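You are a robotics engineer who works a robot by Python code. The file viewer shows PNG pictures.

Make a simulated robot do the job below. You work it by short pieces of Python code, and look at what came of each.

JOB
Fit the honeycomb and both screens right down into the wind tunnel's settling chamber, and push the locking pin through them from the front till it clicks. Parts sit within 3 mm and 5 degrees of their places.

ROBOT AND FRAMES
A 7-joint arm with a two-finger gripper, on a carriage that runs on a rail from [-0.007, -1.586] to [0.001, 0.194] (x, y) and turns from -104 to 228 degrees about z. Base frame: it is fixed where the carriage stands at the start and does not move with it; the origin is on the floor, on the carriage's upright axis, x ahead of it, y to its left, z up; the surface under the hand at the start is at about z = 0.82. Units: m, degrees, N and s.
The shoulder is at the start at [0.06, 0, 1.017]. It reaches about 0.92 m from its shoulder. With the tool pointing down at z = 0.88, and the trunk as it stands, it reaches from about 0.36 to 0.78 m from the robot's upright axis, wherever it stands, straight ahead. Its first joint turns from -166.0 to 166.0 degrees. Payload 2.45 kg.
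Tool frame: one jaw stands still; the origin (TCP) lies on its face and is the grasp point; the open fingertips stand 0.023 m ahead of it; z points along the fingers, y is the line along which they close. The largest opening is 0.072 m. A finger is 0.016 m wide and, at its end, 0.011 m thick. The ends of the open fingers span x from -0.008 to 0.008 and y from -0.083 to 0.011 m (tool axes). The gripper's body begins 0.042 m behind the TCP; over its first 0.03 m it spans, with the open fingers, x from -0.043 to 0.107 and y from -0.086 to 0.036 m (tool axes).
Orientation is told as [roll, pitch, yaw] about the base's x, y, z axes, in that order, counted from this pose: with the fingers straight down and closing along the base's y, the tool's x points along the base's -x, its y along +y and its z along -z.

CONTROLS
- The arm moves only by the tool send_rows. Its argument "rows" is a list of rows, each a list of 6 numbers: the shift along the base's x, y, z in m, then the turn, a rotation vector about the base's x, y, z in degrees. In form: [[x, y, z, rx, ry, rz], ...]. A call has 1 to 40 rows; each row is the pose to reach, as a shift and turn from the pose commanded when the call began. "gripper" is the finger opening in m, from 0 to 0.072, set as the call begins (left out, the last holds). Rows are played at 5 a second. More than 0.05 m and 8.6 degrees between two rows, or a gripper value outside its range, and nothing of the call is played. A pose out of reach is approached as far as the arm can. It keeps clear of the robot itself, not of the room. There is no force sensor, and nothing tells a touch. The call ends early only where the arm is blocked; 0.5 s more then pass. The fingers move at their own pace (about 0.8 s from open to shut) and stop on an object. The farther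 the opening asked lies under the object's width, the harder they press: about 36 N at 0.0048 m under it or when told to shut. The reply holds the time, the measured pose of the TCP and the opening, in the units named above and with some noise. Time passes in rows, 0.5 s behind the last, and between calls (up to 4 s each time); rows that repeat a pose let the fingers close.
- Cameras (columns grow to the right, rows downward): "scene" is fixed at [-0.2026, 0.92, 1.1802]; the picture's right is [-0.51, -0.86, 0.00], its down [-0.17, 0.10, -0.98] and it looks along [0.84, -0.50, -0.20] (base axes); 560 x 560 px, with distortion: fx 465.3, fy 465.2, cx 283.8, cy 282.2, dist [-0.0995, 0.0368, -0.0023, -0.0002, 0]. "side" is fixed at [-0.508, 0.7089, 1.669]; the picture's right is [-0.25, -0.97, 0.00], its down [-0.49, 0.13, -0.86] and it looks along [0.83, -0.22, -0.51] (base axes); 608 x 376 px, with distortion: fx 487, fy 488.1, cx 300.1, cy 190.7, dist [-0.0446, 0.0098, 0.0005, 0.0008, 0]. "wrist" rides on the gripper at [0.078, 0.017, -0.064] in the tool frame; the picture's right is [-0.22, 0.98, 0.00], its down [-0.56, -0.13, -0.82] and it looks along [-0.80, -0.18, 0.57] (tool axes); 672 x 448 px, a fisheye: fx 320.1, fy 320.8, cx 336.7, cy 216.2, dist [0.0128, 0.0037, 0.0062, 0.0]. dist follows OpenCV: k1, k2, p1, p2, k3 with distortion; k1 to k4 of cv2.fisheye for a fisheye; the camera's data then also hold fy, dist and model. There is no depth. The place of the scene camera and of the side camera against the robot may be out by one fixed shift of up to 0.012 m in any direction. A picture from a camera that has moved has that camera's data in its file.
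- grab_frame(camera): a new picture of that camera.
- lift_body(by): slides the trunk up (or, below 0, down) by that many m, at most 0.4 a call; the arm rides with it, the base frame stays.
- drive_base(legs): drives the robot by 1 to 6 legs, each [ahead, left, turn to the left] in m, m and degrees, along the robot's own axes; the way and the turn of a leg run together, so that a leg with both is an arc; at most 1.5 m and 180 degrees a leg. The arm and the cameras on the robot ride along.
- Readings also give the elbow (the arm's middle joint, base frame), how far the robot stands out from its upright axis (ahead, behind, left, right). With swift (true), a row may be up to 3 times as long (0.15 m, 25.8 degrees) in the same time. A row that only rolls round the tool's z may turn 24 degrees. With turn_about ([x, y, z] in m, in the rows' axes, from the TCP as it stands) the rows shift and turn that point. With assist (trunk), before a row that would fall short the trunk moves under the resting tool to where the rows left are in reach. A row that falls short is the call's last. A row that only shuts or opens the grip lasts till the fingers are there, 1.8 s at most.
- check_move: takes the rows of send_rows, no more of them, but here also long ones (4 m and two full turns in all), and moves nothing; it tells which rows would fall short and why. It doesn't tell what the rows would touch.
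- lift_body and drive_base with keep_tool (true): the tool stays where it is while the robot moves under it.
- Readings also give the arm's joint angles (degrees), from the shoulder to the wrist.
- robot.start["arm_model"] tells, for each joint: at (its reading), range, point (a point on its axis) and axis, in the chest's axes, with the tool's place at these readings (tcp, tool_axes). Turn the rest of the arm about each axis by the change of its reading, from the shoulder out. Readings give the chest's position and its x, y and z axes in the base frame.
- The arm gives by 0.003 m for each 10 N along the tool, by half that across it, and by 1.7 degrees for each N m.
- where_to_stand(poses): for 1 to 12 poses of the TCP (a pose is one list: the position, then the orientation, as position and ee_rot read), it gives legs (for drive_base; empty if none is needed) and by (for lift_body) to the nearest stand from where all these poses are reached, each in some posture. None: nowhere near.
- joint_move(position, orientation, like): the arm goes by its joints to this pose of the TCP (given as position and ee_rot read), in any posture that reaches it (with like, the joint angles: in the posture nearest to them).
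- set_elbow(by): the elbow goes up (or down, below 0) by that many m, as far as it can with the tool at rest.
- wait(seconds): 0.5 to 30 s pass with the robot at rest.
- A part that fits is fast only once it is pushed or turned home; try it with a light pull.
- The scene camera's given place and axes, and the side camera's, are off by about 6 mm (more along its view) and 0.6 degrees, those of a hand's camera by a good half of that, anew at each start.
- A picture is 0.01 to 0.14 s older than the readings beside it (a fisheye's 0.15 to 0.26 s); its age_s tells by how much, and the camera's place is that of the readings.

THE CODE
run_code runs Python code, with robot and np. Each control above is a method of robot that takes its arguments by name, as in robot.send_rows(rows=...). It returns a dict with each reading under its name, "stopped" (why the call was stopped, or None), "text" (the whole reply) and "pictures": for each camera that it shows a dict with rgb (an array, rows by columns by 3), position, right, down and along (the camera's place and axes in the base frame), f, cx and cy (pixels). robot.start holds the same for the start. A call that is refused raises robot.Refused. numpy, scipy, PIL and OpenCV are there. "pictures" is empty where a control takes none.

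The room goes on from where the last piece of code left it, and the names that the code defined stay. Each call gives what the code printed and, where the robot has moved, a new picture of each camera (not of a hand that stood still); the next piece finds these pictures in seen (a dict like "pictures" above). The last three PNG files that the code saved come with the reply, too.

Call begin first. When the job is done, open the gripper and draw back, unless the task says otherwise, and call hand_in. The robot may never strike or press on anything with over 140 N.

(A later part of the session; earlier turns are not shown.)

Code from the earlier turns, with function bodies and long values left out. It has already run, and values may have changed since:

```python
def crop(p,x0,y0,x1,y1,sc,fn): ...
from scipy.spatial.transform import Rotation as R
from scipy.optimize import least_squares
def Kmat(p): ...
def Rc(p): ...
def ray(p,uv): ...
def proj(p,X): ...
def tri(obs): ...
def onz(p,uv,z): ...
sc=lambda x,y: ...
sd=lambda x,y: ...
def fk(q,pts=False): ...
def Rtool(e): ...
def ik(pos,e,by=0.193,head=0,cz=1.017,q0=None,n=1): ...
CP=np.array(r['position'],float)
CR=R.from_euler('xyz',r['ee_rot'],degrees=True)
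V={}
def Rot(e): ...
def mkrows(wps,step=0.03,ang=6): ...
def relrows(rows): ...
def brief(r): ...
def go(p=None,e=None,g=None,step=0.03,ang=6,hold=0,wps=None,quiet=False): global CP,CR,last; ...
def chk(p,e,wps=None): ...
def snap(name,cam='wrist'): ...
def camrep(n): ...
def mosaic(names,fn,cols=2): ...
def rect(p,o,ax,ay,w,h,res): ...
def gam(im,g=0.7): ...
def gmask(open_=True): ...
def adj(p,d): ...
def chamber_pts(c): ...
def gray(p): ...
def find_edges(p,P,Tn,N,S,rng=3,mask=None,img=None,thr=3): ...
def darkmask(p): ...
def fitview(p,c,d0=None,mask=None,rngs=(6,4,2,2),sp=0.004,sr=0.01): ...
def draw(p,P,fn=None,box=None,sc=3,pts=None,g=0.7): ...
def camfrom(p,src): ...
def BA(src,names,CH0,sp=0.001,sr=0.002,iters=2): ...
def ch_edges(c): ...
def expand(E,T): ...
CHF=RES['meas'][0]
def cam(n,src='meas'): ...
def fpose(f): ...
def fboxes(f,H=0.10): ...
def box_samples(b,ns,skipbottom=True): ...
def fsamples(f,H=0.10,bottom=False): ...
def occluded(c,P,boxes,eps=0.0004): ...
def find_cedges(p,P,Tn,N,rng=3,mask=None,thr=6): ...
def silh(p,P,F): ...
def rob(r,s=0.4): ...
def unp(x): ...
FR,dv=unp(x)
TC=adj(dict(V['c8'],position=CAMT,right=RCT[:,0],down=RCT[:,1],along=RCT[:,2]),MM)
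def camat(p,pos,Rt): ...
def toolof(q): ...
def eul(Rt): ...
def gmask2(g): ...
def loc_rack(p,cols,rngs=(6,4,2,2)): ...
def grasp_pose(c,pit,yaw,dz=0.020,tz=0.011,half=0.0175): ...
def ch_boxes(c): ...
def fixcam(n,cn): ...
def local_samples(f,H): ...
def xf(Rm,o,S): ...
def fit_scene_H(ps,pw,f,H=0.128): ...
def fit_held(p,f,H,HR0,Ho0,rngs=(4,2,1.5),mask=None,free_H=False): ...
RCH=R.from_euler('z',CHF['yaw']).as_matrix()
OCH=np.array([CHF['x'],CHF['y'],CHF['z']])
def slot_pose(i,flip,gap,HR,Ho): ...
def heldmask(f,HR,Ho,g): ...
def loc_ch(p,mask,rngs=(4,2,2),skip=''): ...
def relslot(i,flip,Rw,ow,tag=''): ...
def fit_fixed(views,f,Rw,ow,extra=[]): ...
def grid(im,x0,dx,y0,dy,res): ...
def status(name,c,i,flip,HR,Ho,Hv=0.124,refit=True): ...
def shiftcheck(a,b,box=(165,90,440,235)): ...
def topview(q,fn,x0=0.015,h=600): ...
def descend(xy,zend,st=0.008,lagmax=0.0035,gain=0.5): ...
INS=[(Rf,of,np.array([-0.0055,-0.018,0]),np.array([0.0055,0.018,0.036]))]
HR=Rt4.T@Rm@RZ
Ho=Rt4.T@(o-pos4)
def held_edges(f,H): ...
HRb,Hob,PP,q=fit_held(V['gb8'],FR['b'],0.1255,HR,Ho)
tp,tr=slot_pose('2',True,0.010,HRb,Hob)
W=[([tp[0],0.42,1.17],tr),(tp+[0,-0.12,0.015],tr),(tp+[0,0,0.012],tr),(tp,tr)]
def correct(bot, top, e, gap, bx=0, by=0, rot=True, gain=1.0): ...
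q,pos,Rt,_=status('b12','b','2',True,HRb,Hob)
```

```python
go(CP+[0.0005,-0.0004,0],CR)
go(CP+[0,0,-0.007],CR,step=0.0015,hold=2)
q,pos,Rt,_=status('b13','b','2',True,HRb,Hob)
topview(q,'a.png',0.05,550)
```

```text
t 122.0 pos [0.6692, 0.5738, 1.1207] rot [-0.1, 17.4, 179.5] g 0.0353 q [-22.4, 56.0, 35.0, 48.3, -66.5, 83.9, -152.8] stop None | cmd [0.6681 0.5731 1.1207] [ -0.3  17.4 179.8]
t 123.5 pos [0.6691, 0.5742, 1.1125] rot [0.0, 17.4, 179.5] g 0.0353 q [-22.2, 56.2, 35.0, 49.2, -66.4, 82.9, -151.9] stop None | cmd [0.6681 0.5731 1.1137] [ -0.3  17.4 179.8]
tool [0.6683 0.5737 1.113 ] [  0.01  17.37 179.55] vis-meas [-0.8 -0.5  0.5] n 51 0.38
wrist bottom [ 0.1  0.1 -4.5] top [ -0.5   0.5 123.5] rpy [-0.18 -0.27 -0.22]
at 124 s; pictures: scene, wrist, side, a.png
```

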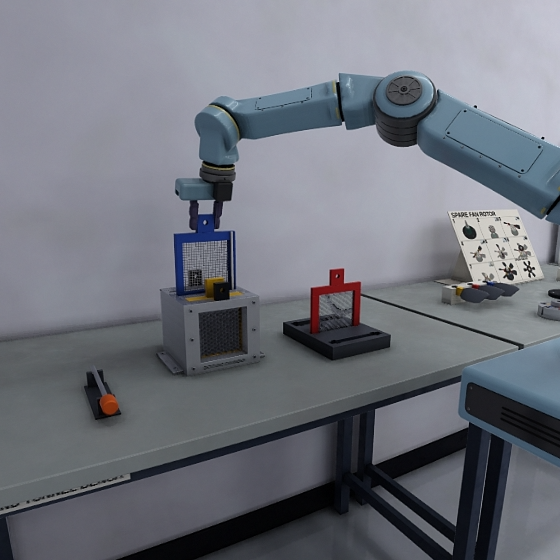

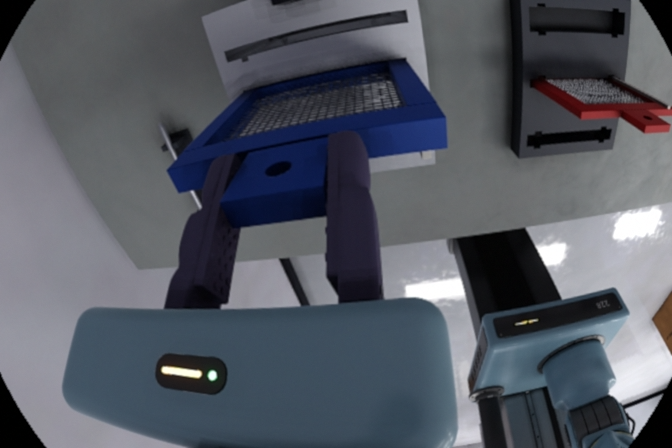

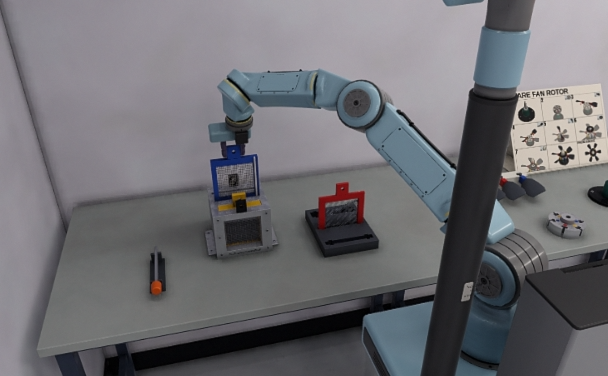

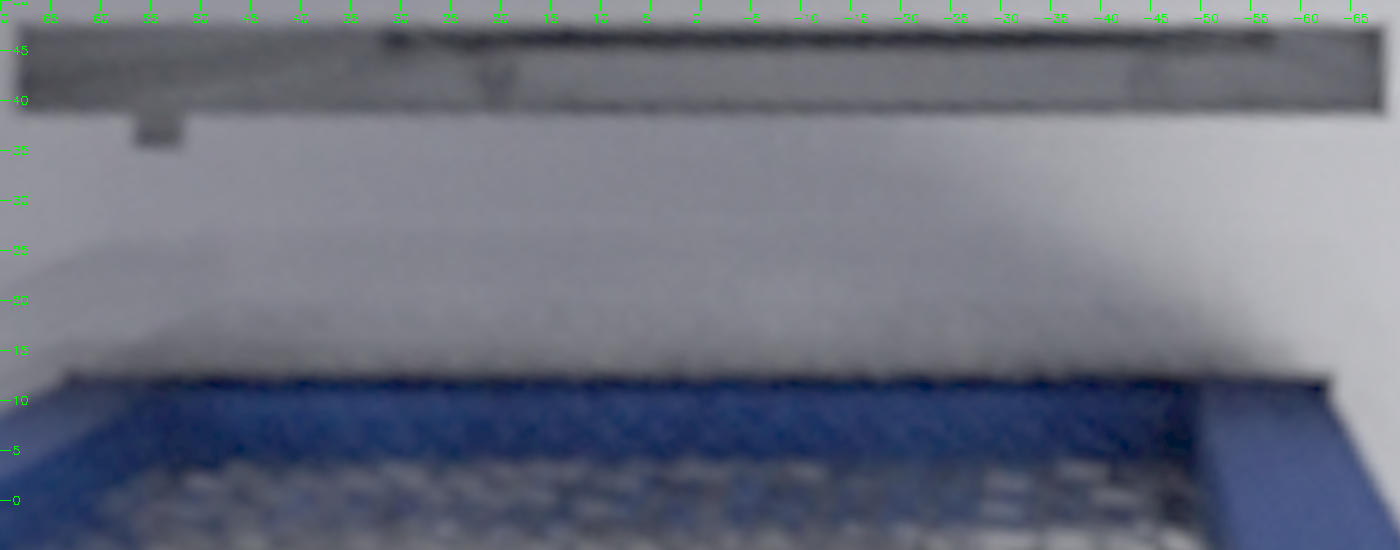

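```python
if descend([0.6692,0.5735],0.996): descend([0.6692,0.5735],0.984,st=0.003,lagmax=0.0022)
q,pos,Rt,_=status('b17','b','2',True,HRb,Hob)
topview(q,'a.png',0.05,650)
```

```text
[0.6681 0.5746 1.1051] [0.0, 17.4, 179.4] cmd [0.6681 0.5728 1.1057] lag -0.6 0.0353
[0.6689 0.5741 1.0984] [0.0, 17.4, 179.5] cmd [0.6687 0.5722 1.0977] lag 0.7 0.0353
[0.6685 0.5714 1.089 ] [-0.3, 17.3, 179.6] cmd [0.6688 0.5719 1.0897] lag -0.7 0.0353
[0.6706 0.5734 1.0815] [-0.1, 17.1, 179.6] cmd [0.6692 0.5727 1.0817] lag -0.2 0.0353
[0.67   0.5736 1.0708] [-0.2, 17.4, 179.6] cmd [0.6685 0.5728 1.0737] lag -2.9 0.0353
[0.6685 0.5733 1.0653] [-0.2, 17.5, 179.5] cmd [0.6681 0.5727 1.0657] lag -0.4 0.0353
[0.67   0.5721 1.0565] [-0.1, 17.5, 179.6] cmd [0.6684 0.5728 1.0577] lag -1.2 0.0353
[0.6687 0.5729 1.0501] [-0.1, 17.5, 179.5] cmd [0.668  0.5735 1.0497] lag 0.4 0.0353
[0.6673 0.5737 1.0409] [-0.1, 17.6, 179.6] cmd [0.6683 0.5738 1.0417] lag -0.8 0.0353
[0.6707 0.5742 1.0327] [0.0, 17.2, 179.8] cmd [0.6691 0.5737 1.0337] lag -1.0 0.0353
[0.6681 0.5747 1.0249] [-0.1, 17.6, 179.6] cmd [0.6683 0.5734 1.0257] lag -0.8 0.0353
[0.67   0.5732 1.0165] [-0.2, 17.3, 179.6] cmd [0.6689 0.5728 1.0177] lag -1.2 0.0353
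[0.6696 0.5725 1.009 ] [-0.3, 17.6, 179.6] cmd [0.6685 0.5729 1.0097] lag -0.7 0.0353
[0.6691 0.5748 1.0013] [0.1, 17.5, 179.6] cmd [0.6683 0.5734 1.0017] lag -0.4 0.0353
[0.6682 0.5736 0.9947] [-0.2, 17.5, 179.5] cmd [0.6683 0.5728 0.996 ] lag -1.3 0.0353
[0.6693 0.5742 0.9915] [-0.2, 17.5, 179.5] cmd [0.6688 0.5727 0.993 ] lag -1.5 0.0353
[0.6698 0.5732 0.9906] [-0.2, 17.4, 179.6] cmd [0.6688 0.5724 0.99  ] lag 0.6 0.0353
[0.6693 0.5734 0.9905] [-0.1, 17.4, 179.7] cmd [0.6685 0.5725 0.987 ] lag 3.5 0.0353
STOP
tool [0.669  0.5727 0.9901] [ -0.03  17.55 179.59] vis-meas [-0.3 -0.7 -0.4] n 69 0.75
wrist bottom [   1.2   -0.8 -127.4] top [ 0.2 -0.5  0.6] rpy [-0.13 -0.45 -0.16]
at 139 s; pictures: scene, wrist, side, a.png
```

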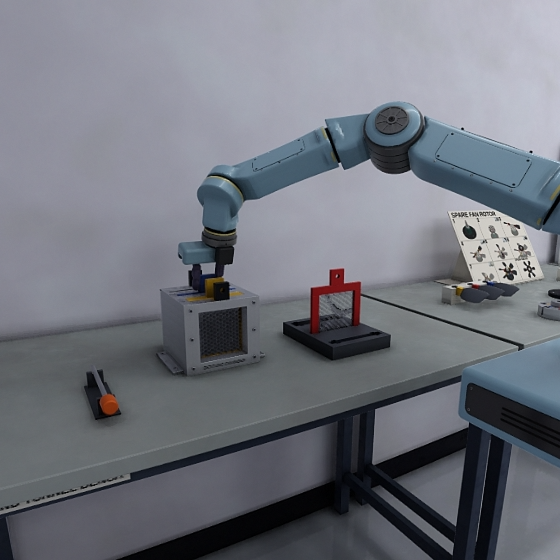

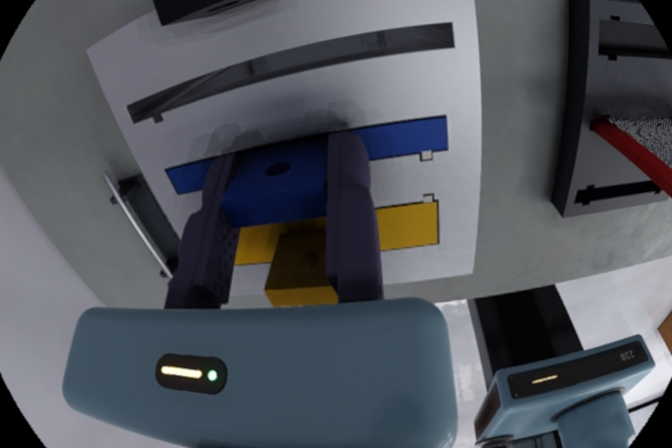

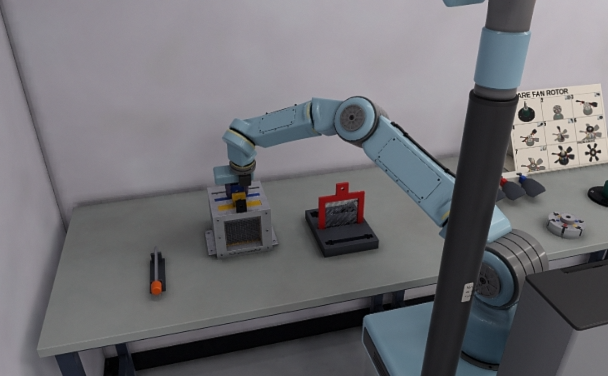

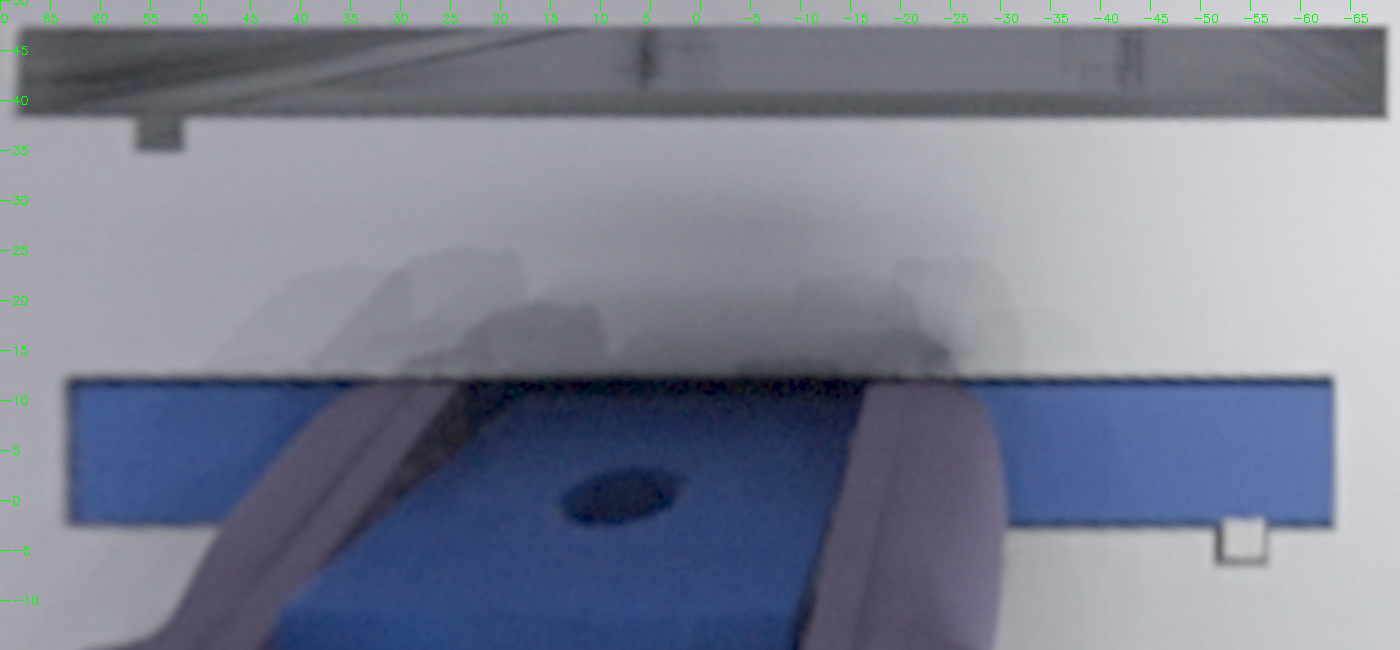

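```python
go(CP+[0,0,0.003],CR)
go(g=0.052,hold=3)
go(CP+[0,-0.004,0],CR)
go(CP+[0,0,0.085],CR,step=0.015,hold=1);p=snap('b18')
INS.append((RCH,OCH+RCH@np.array([CHF['x2'],0,0]),np.array([-0.006,-0.018,0]),np.array([0.006,0.018,0.036])))
gp,ge=grasp_pose('r',27,0,half=0.0178,dz=0.0205);print(gp,ge)
W=[([0.64,0.48,1.09],[0,17,135]),([0.62,0.40,1.09],[0,20,90]),([0.62,0.35,1.09],[0,22,45]),(gp+[0,0.005,0.09],ge)]
chk(None,None,W+[(gp,ge)])
go(wps=W,g=0.055,step=0.025,ang=7)
go(gp+[0,0.005,0.045],ge,step=0.015,hold=3);p=snap('gr1')
q,pos,Rt,PP=loc_rack(p,'r');draw(q,PP,'a.png',(140,0,500,240),3);
```

```text
t 139.4 pos [0.6684, 0.5725, 0.9899] rot [-0.1, 17.7, 179.6] g 0.0353 q [-20.0, 63.0, 35.7, 58.7, -69.3, 67.7, -138.1] stop None | cmd [0.6685 0.5725 0.99  ] [ -0.3  17.4 179.8]
t 140.6 pos [0.6692, 0.5728, 0.9886] rot [-0.1, 17.5, 179.6] g 0.0516 q [-20.0, 63.1, 35.7, 58.7, -69.3, 67.6, -138.0] stop None | cmd [0.6685 0.5725 0.99  ] [ -0.3  17.4 179.8]
t 141.3 pos [0.6689, 0.5697, 0.9894] rot [-0.2, 17.6, 179.6] g 0.0516 q [-19.5, 62.8, 35.7, 59.5, -69.2, 67.1, -137.8] stop None | cmd [0.6685 0.5685 0.99  ] [ -0.3  17.4 179.8]
t 143.0 pos [0.6675, 0.5694, 1.076] rot [-0.2, 17.6, 179.6] g 0.0516 q [-20.5, 57.3, 35.6, 54.3, -66.7, 76.9, -146.9] stop None | cmd [0.6685 0.5685 1.075 ] [ -0.3  17.4 179.8]
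[0.6209 0.3192 0.9862] [0, 27, np.float64(-0.3323155211758774)]
would fall short: row 24, 25, 26 (row 24: joint 7 at its end (1 is at the shoulder); short by 0.002 m and 146.0 degrees; another posture of the arm reaches the last pose; with assist the robot looks for a place from which the rows are in reach)
t 149.0 pos [0.623, 0.3251, 1.0767] rot [-0.2, 27.0, -0.5] g 0.0545 q [-8.0, 51.8, 8.6, 60.3, -38.6, 115.8, -23.4] stop None | cmd [0.6209 0.3242 1.0762] [-0.  27.  -0.3]
t 150.5 pos [0.6209, 0.3249, 1.03] rot [-0.1, 27.0, -0.4] g 0.0545 q [-7.8, 54.4, 8.7, 63.5, -34.8, 107.6, -19.4] stop None | cmd [0.6209 0.3242 1.0312] [ 0.  27.  -0.3]
vision tool [0.621  0.3252 1.0307] [-0.14 27.06 -0.5 ] vis-meas [0.1 0.3 0.7] n 45
at 151 s; pictures: scene, wrist, side, a.png
```

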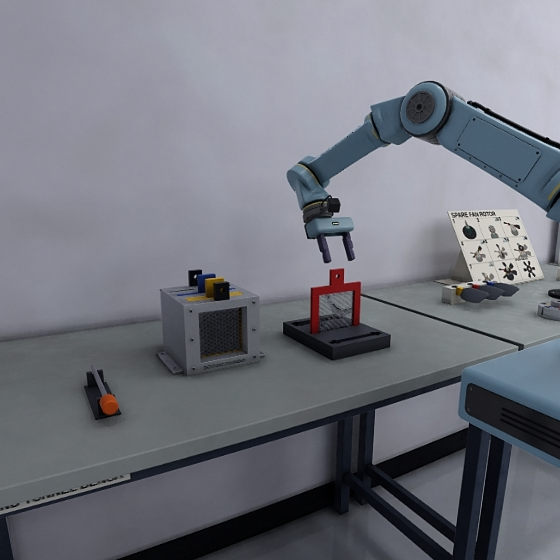

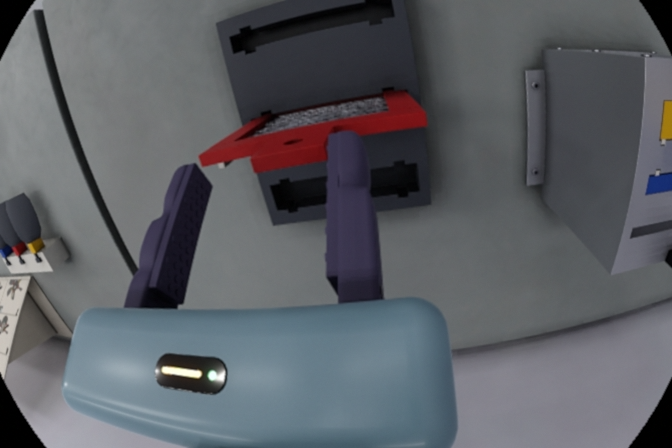

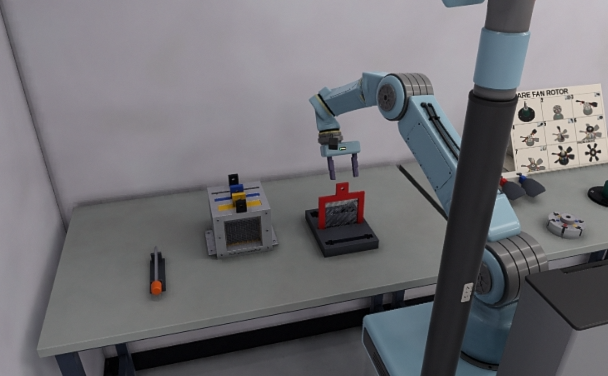

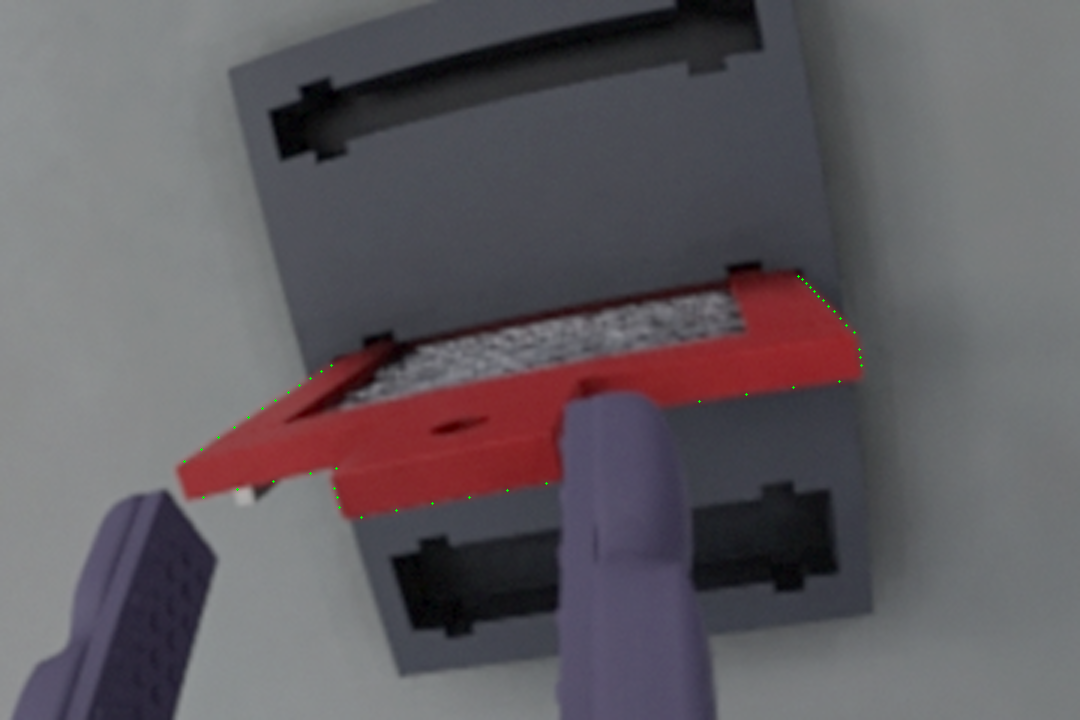

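```python
go(gp+[0,0.0035,-0.001],ge,step=0.012,hold=3);p=snap('gr2')
q,pos,Rt,PP=loc_rack(p,'r');print('target',gp)
go(CP+(gp-pos)+[0,0.0002,0],ge,hold=3);p=snap('gr3')
q,pos,Rt,PP=loc_rack(p,'r');draw(q,PP,'a.png',(100,0,500,260),3);
```

```text
t 152.0 pos [0.6209, 0.3219, 0.9849] rot [-0.1, 27.0, -0.4] g 0.0545 q [-7.5, 57.4, 8.7, 65.7, -32.1, 100.7, -16.6] stop None | cmd [0.6209 0.3227 0.9852] [ 0.  27.  -0.3]
vision tool [0.6199 0.3226 0.986 ] [-0.18 27.06 -0.53] vis-meas [-1.   0.7  1.1] n 40
target [0.6209 0.3192 0.9862]
t 152.9 pos [0.622, 0.3196, 0.984] rot [-0.1, 27.0, -0.4] g 0.0545 q [-7.4, 57.6, 8.6, 65.1, -32.4, 101.1, -17.0] stop None | cmd [0.6219 0.3196 0.9853] [ 0.  27.  -0.3]
vision tool [0.622  0.3201 0.9862] [-0.15 27.05 -0.54] vis-meas [0.  0.5 2.2] n 39
at 153 s; pictures: scene, wrist, side, a.png
```

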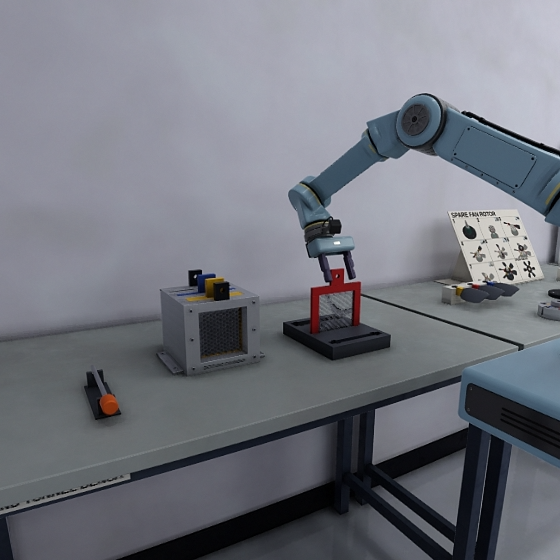

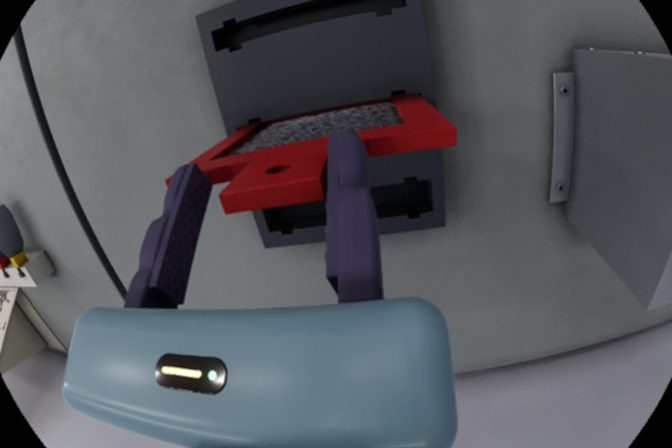

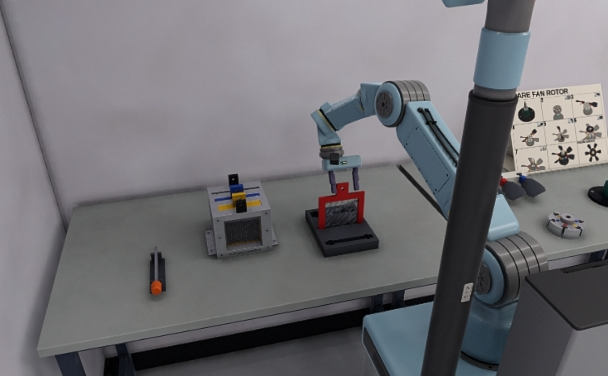

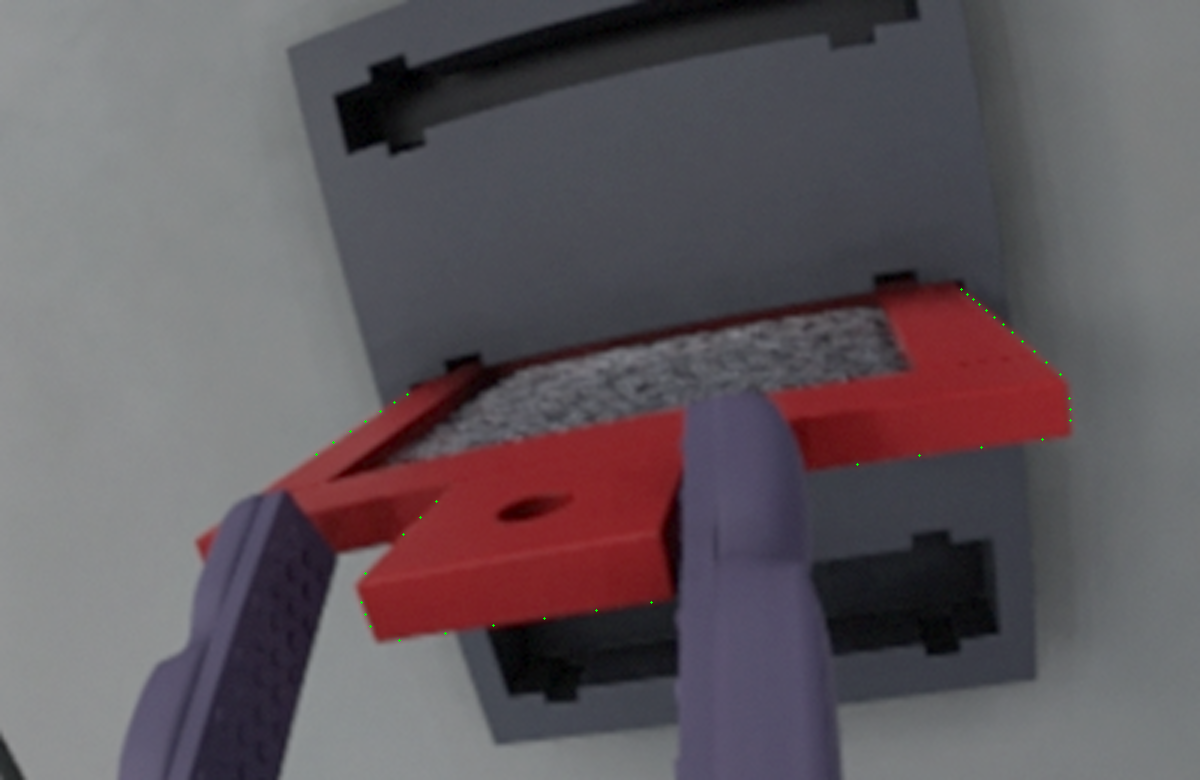

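```python
go(CP+[-0.0007,-0.0007,0],CR,g=0.039,hold=3)
go(g=0.0,hold=4);p=snap('gr4');q4,pos4,Rt4,PP=loc_rack(p,'r')
Rm,o=fpose(FR['r']);HR=Rt4.T@Rm;Ho=Rt4.T@(o-pos4);print(Ho,R.from_matrix(HR).as_euler('xyz',degrees=True))
go(CP+[0,0,0.012],step=0.004,hold=1)
go(CP+[0,0,0.04],step=0.008,hold=2);p=snap('gr6')
go([0.60,0.29,1.10],step=0.015,hold=2);p=snap('gr7')
mosaic(['gr4','gr6'],'a.png')
```

```text
t 154.1 pos [0.622, 0.3186, 0.9839] rot [-0.1, 27.0, -0.4] g 0.0383 q [-7.3, 57.5, 8.6, 65.5, -32.3, 100.8, -16.9] stop None | cmd [0.6212 0.3189 0.9853] [ 0.  27.  -0.3]
t 155.8 pos [0.622, 0.3186, 0.9839] rot [-0.1, 27.0, -0.4] g 0.0354 q [-7.3, 57.5, 8.6, 65.5, -32.3, 100.8, -16.9] stop None | cmd [0.6212 0.3189 0.9853] [ 0.  27.  -0.3]
vision tool [0.6206 0.32   0.9863] [-0.09 27.09 -0.4 ] vis-meas [-1.4  1.4  2.4] n 16
[-0.0097 -0.0185  0.0292] [-179.9892   26.8663 -179.9596]
t 157.2 pos [0.6199, 0.3191, 0.9955] rot [-0.1, 27.0, -0.4] g 0.0349 q [-7.2, 56.4, 8.6, 65.5, -32.7, 102.1, -17.6] stop None | cmd [0.6212 0.3189 0.9973] [ 0.  27.  -0.3]
t 158.6 pos [0.6192, 0.3215, 1.0363] rot [0.0, 27.0, -0.4] g 0.0349 q [-7.7, 53.7, 8.3, 63.7, -35.0, 108.4, -20.3] stop None | cmd [0.6212 0.3189 1.0373] [ 0.  27.  -0.3]
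t 160.1 pos [0.5998, 0.292, 1.1002] rot [-0.1, 27.0, -0.4] g 0.0349 q [-5.4, 45.8, 7.9, 68.1, -37.5, 113.5, -24.9] stop None | cmd [0.6  0.29 1.1 ] [ 0.  27.  -0.3]
at 160 s; pictures: scene, wrist, side, a.png
```

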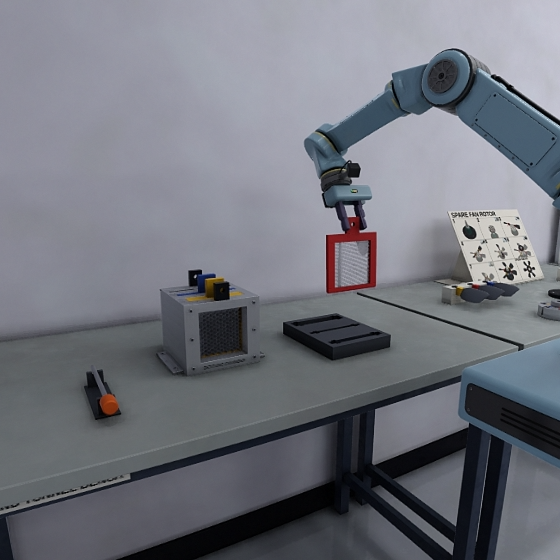

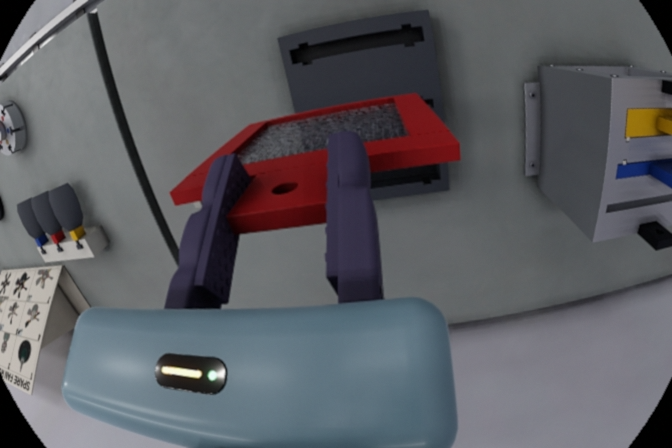

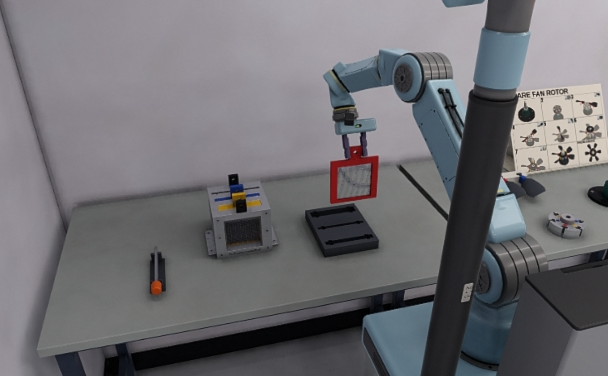

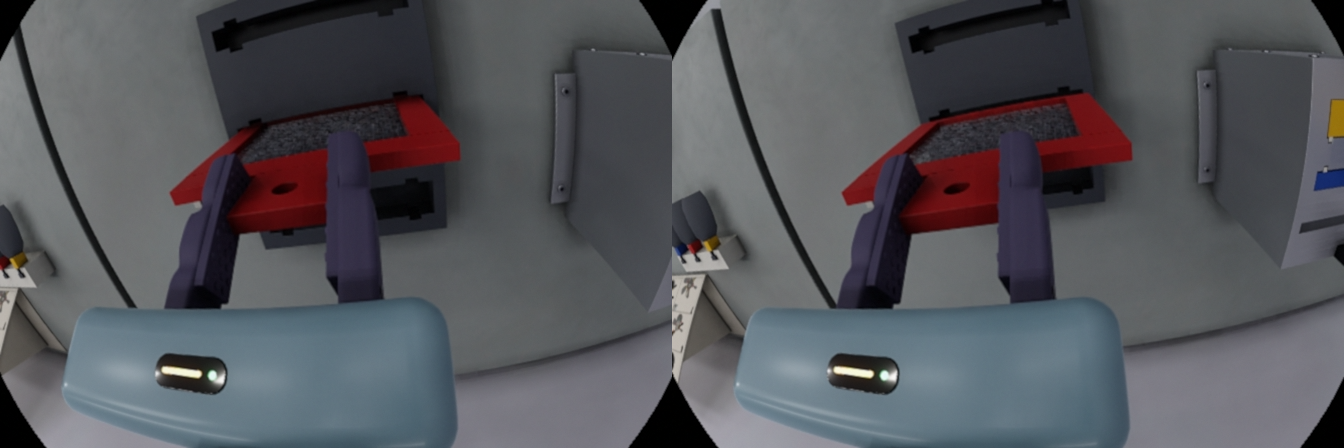

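```python
crop(gam(V['gr7']['rgb'],0.6),150,70,480,260,4,'a.png');crop(gam(seen['scene']['rgb']),310,190,400,300,9,'b.png')
f=FR['r']
pts={( -f['t'],f['w'],0):(459,144),(f['t'],f['w'],0):(459.5,159.5),(-f['t'],-f['w'],0):(170.5,192),(f['t'],-f['w'],0):(175,205),(-f['t'],f['w'],-0.1255):(416,93),(-f['t'],-f['w'],-0.1255):(250,123),(-f['t'],0,0.0195):(285,188)}
X=np.array(list(pts));U=np.array(list(pts.values()))
def pose(x): return HR@R.from_rotvec(x[3:6]).as_matrix(),Ho+HR@x[:3]
r=least_squares(lambda x:(proj(TC,X@pose(x)[0].T+pose(x)[1])-U).ravel(),np.zeros(6),x_scale=0.001);print(r.x[:3]*1000,np.degrees(r.x[3:]),r.fun.round(1))
HRr,Hor,PP,q=fit_held(V['gr7'],f,0.1255,*pose(r.x))
print(Hor,R.from_matrix(HRr).as_euler('xyz',degrees=True))
for z in (0,0.01,0.02,0.03,0.0355): print(z,(Hor+HRr@[0,0,z])*1000)
draw(q,PP,'c.png',(150,70,480,260),4);
```

```text
[5.2991 0.5507 0.4439] [0.2881 2.6359 0.0538] [-0.3 -0.7  0.1  1.3 -0.9  0.   0.6  0.3 -0.  -0.5  0.3  0.3  0.3 -0.6]
held: shift [-0.4  0.1  0.6] rot [ 0.02 -0.11  0.07] H 125.5 82 0.18
[-0.0136 -0.0179  0.026 ] [-179.7385   24.3439  179.8969]
0 [-13.5788 -17.8748  26.0212]
0.01 [ -9.4568 -17.9279  16.9104]
0.02 [ -5.3348 -17.9809   7.7996]
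0.03 [ -1.2128 -18.034   -1.3112]
0.0355 [  1.0543 -18.0632  -6.3221]
at 160 s; pictures: a.png, b.png, c.png
```

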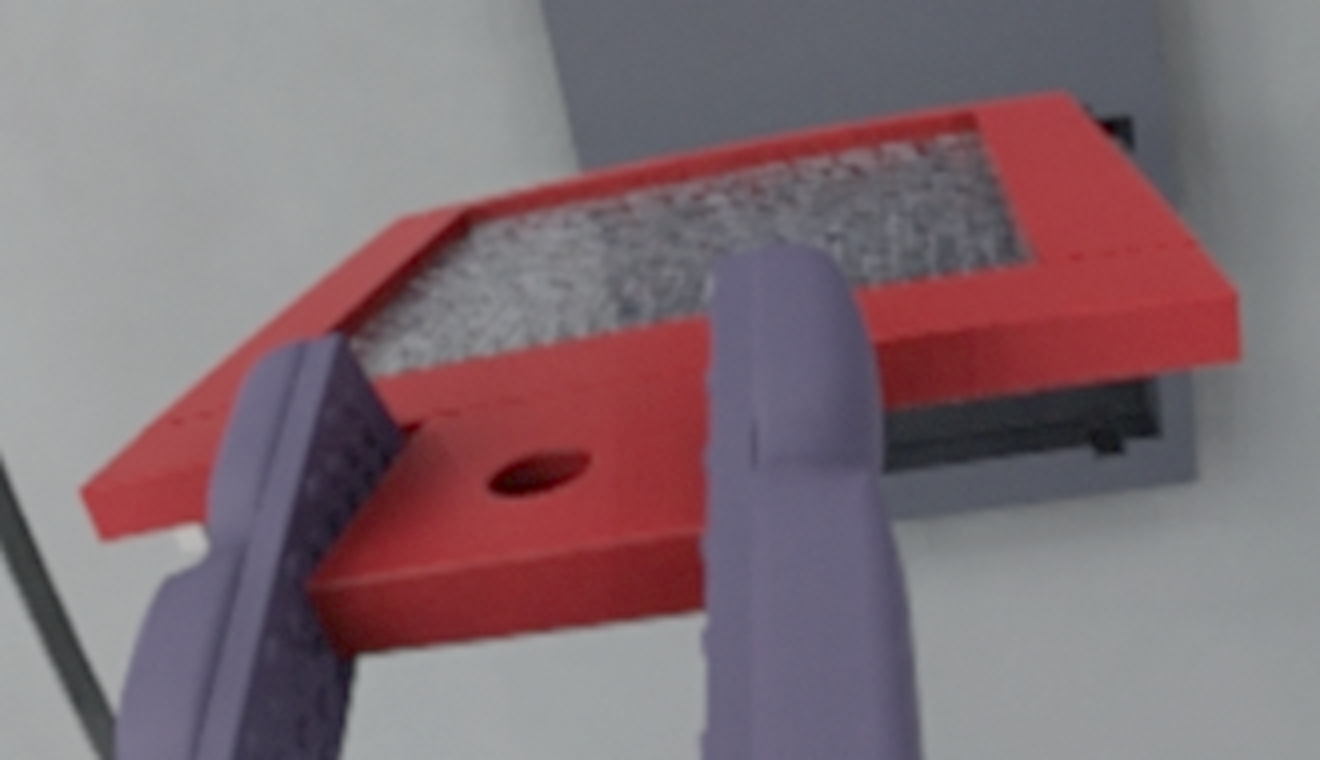

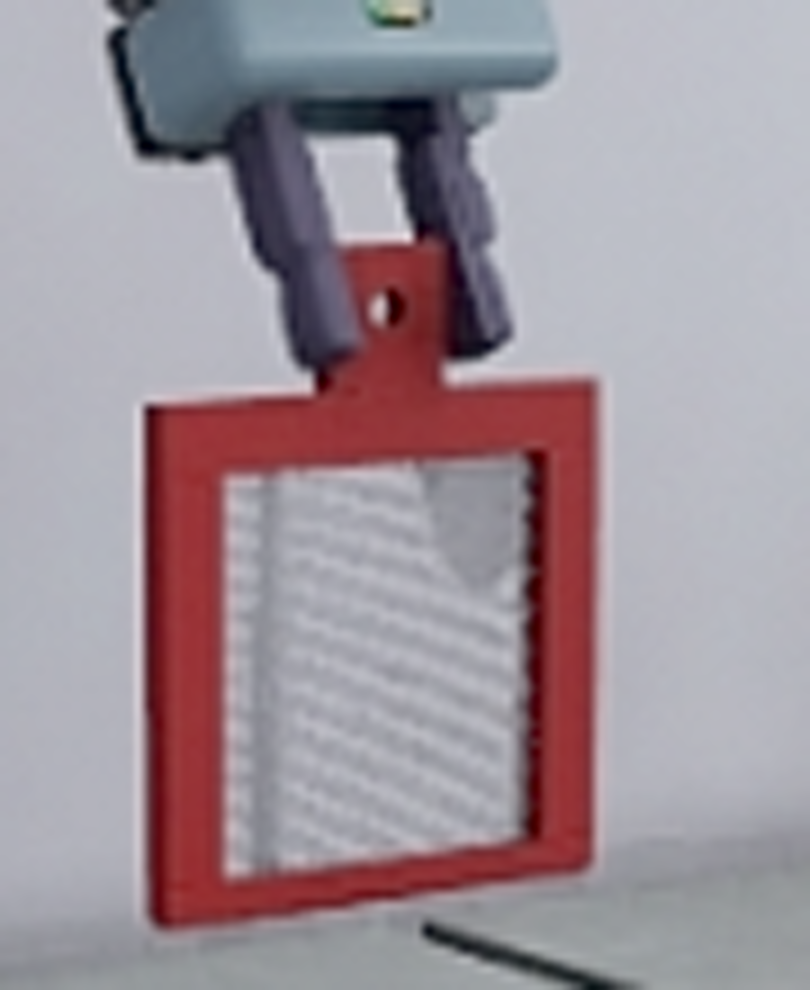

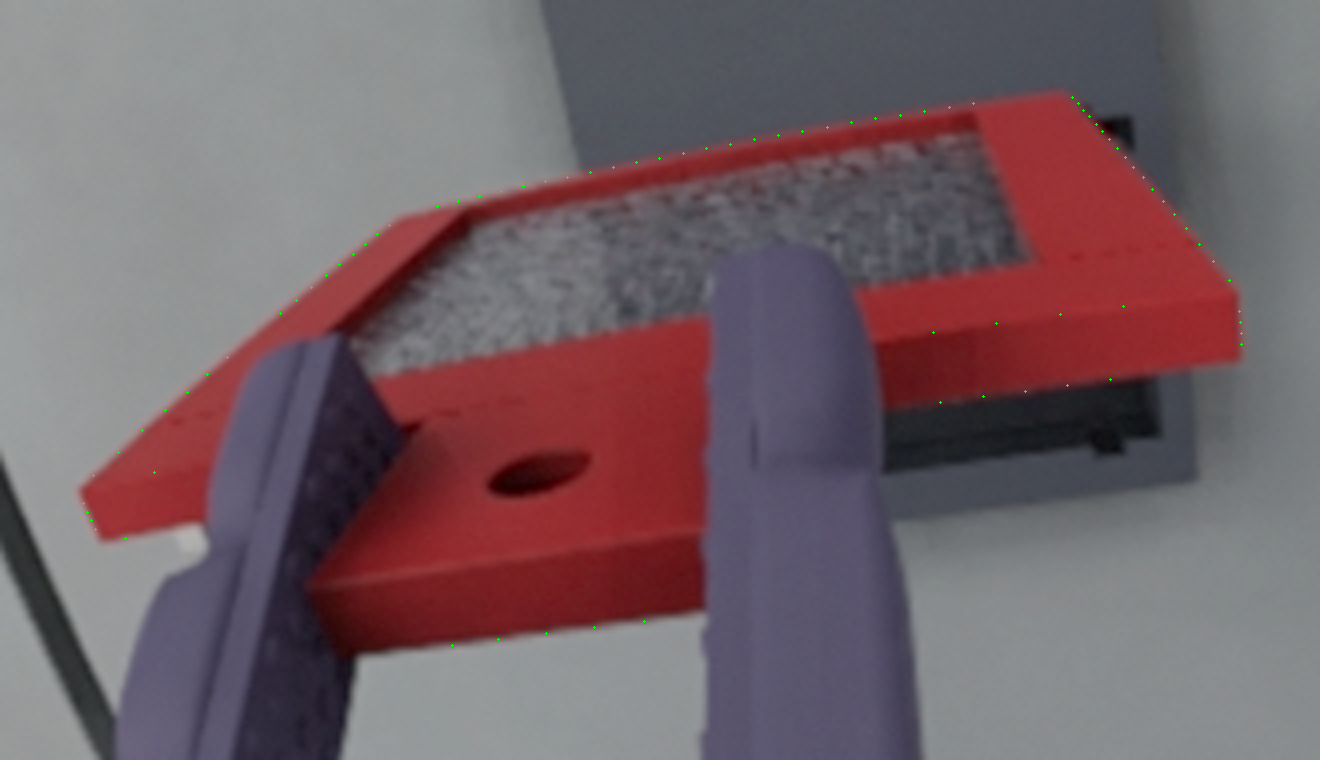

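```python
go([0.60,0.31,1.12],[0,24.3,90],ang=5,step=0.02)
go([0.64,0.34,1.14],[0,24.3,179.6],ang=5,step=0.02,hold=2);p=snap('gr8')
HRr,Hor,PP,q=fit_held(p,FR['r'],0.1255,HRr,Hor)
tp,tr=slot_pose('3',True,0.010,HRr,Hor);print(tp,tr.as_euler('xyz',degrees=True))
W=[([tp[0],0.40,1.14],tr),(tp+[0,-0.12,0.008],tr),(tp+[0,0,0.006],tr),(tp,tr)]
chk(None,None,W+[(tp-[0,0,0.14],tr)])
```

```text
t 164.4 pos [0.5998, 0.3106, 1.1209] rot [0.0, 24.3, 89.9] g 0.0349 q [-7.2, 37.5, 20.8, 82.7, -62.5, 90.9, -78.7] stop None | cmd [0.6  0.31 1.12] [-0.  24.3 90. ]
t 168.4 pos [0.641, 0.3401, 1.1398] rot [0.1, 24.4, 179.6] g 0.0349 q [11.7, 34.9, 43.5, 92.3, -61.6, 53.6, -142.9] stop None | cmd [0.64 0.34 1.14] [  0.   24.3 179.6]
held: shift [0.  0.4 0.1] rot [-0.27 -0.3  -0.21] H 125.5 75 0.41
[0.712  0.5733 1.1269] [ -0.0426  24.6418 179.7117]
every row is in reach
at 168 s; pictures: scene, wrist, side
```

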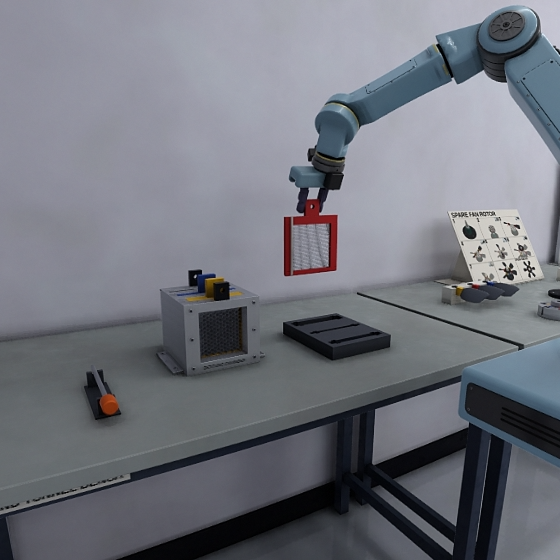

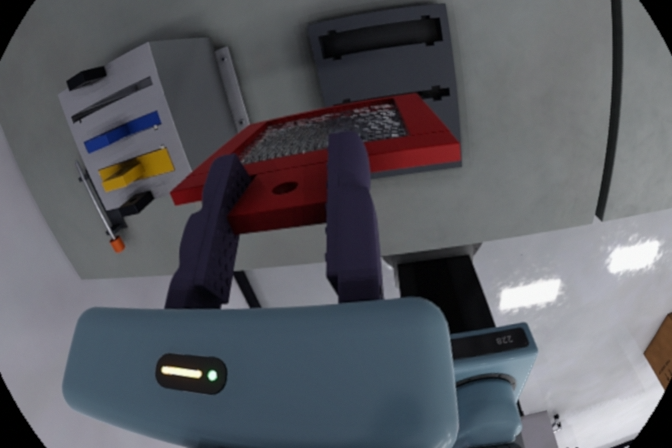

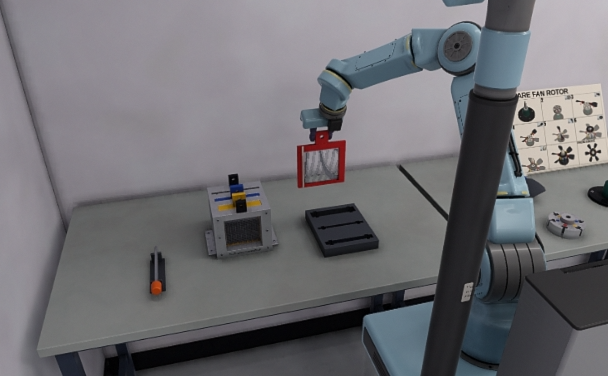

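```python
go(wps=W[:2],step=0.02,hold=2);p=snap('gr9')
HRr,Hor,PP,q=fit_held(p,FR['r'],0.1255,HRr,Hor)
q,pos,Rt,_=status('r9','r','3',True,HRr,Hor)
go(wps=W[2:],step=0.015,hold=3)
q,pos,Rt,_=status('r10','r','3',True,HRr,Hor)
HRr,Hor,PP,qq=fit_held(V['r10'],FR['r'],0.1255,HRr,Hor)
relslot('3',True,Rt@HRr,pos+Rt@Hor,'refit')
topview(q,'a.png',0.085,600);draw(qq,PP,'b.png',(150,30,480,260),4);
```

```text
t 170.6 pos [0.7132, 0.454, 1.1347] rot [-0.3, 24.6, 179.3] g 0.0349 q [-7.4, 49.1, 37.4, 63.3, -65.9, 68.7, -149.7] stop None | cmd [0.712  0.4533 1.1349] [ -0.   24.6 179.7]
held: shift [-0.  -0.3 -0. ] rot [ 0.22 -0.01  0.04] H 125.5 80 0.3
tool [0.7122 0.4522 1.1345] [ -0.07  24.52 179.4 ] vis-meas [-1.  -1.8 -0.2] n 50 0.44
wrist bottom [   0.7 -121.2   17.6] top [   1.  -120.8  145.6] rpy [-0.19  0.14 -0.26]
t 173.3 pos [0.7133, 0.5739, 1.1266] rot [-0.2, 24.6, 179.4] g 0.0349 q [-24.5, 60.4, 33.2, 37.3, -70.1, 82.7, -155.9] stop None | cmd [0.712  0.5733 1.1269] [ -0.   24.6 179.7]
tool [0.7124 0.5734 1.1264] [ -0.15  24.5  179.4 ] vis-meas [-0.9 -0.5 -0.2] n 39 0.46
wrist bottom [0.  0.2 9.5] top [  0.4   0.5 137.5] rpy [-0.13  0.16 -0.23]
held: shift [ 0.1 -0.1 -0.2] rot [-0.11  0.13  0.03] H 125.5 81 0.39
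refit bottom [0.3 0.5 9.3] top [  0.3   0.5 137.3] rpy [-0.02  0.03 -0.19]
at 173 s; pictures: scene, wrist, side, a.png, b.png
```

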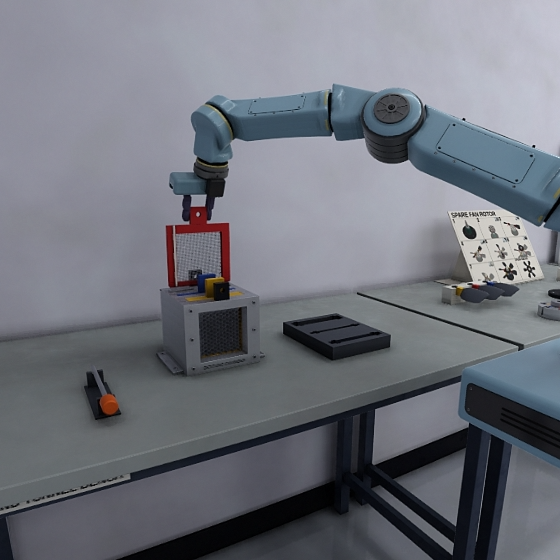

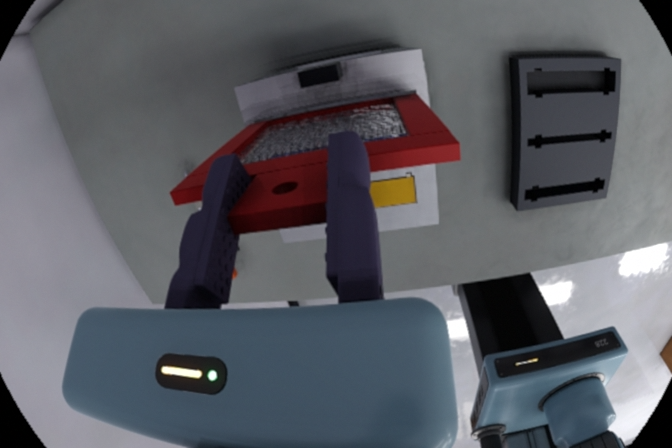

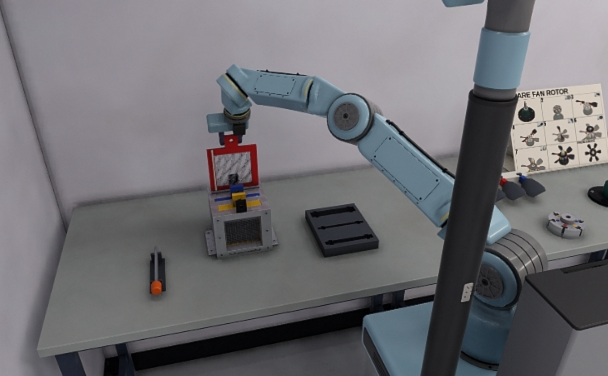

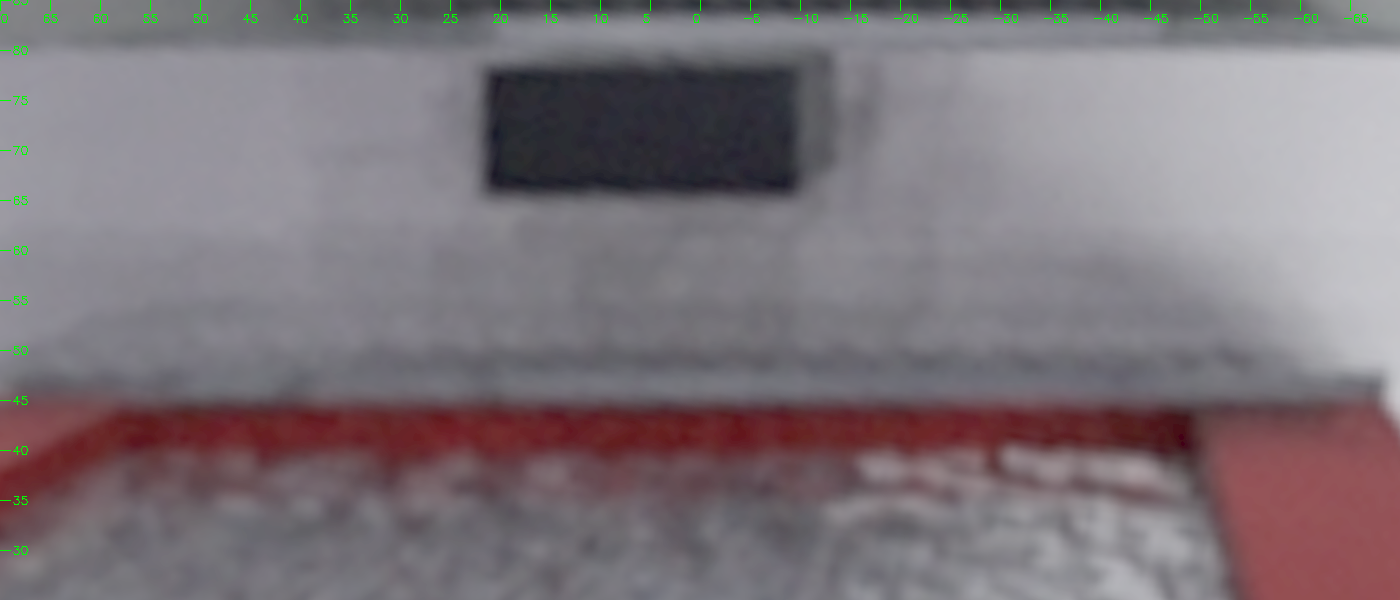

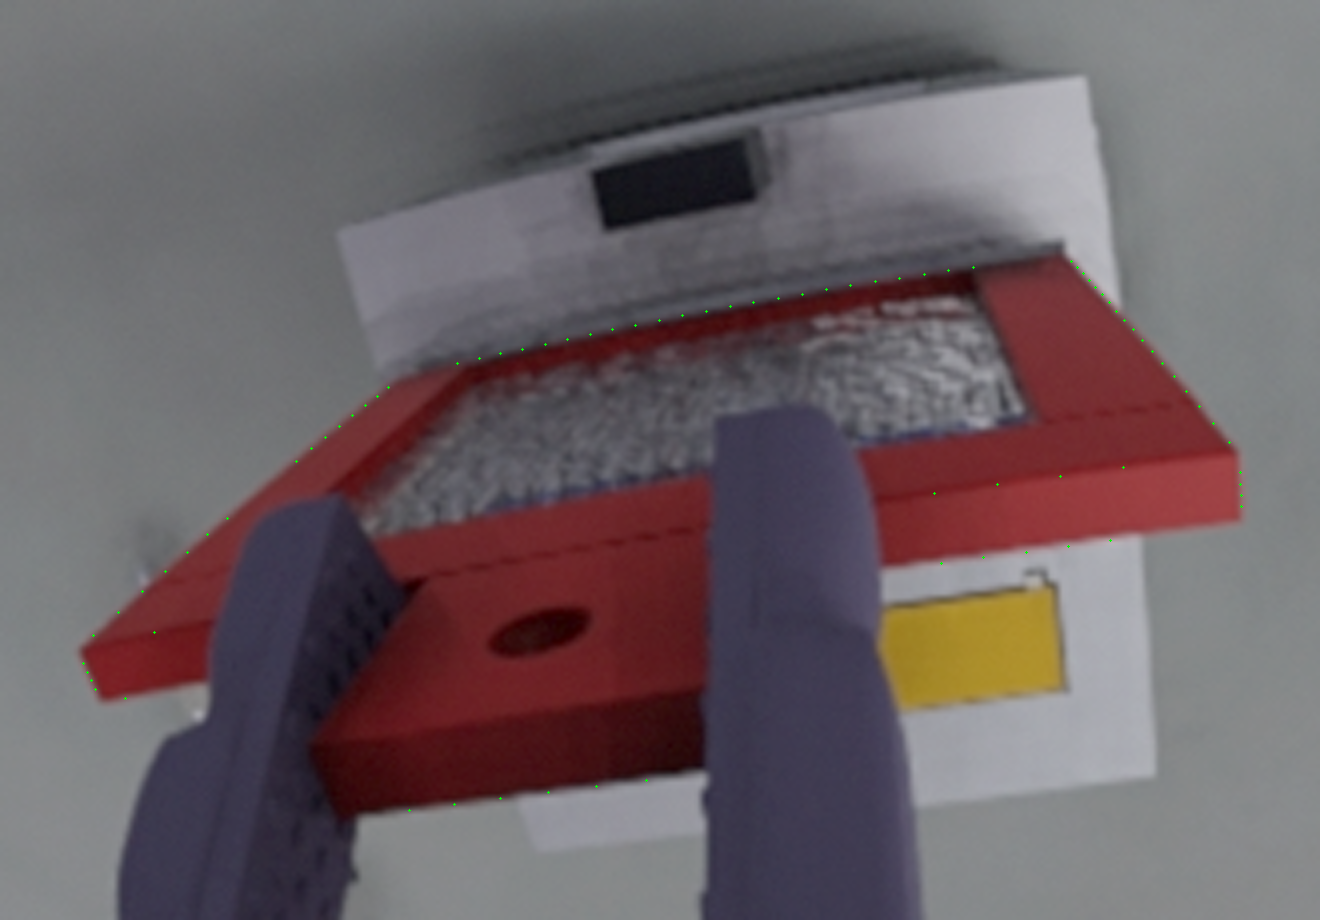

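```python
go(CP+[0,-0.0004,-0.006],R.from_euler('z',0.3,degrees=True)*CR,step=0.003,hold=3)
q,pos,Rt,_=status('r11','r','3',True,HRr,Hor)
topview(q,'a.png',0.085,600)
```

```text
t 174.6 pos [0.7113, 0.5744, 1.1197] rot [-0.1, 24.5, 179.9] g 0.0349 q [-24.0, 60.3, 33.5, 39.0, -69.9, 81.2, -155.0] stop None | cmd [0.712  0.5729 1.1209] [  -0.    24.6 -180. ]
tool [0.712  0.5732 1.1202] [ -0.06  24.5  179.93] vis-meas [ 0.7 -1.2  0.5] n 42 0.45
wrist bottom [-0.3  0.   3. ] top [ -0.2   0.2 131. ] rpy [-0.1   0.02  0.29]
at 175 s; pictures: scene, wrist, side, a.png
```

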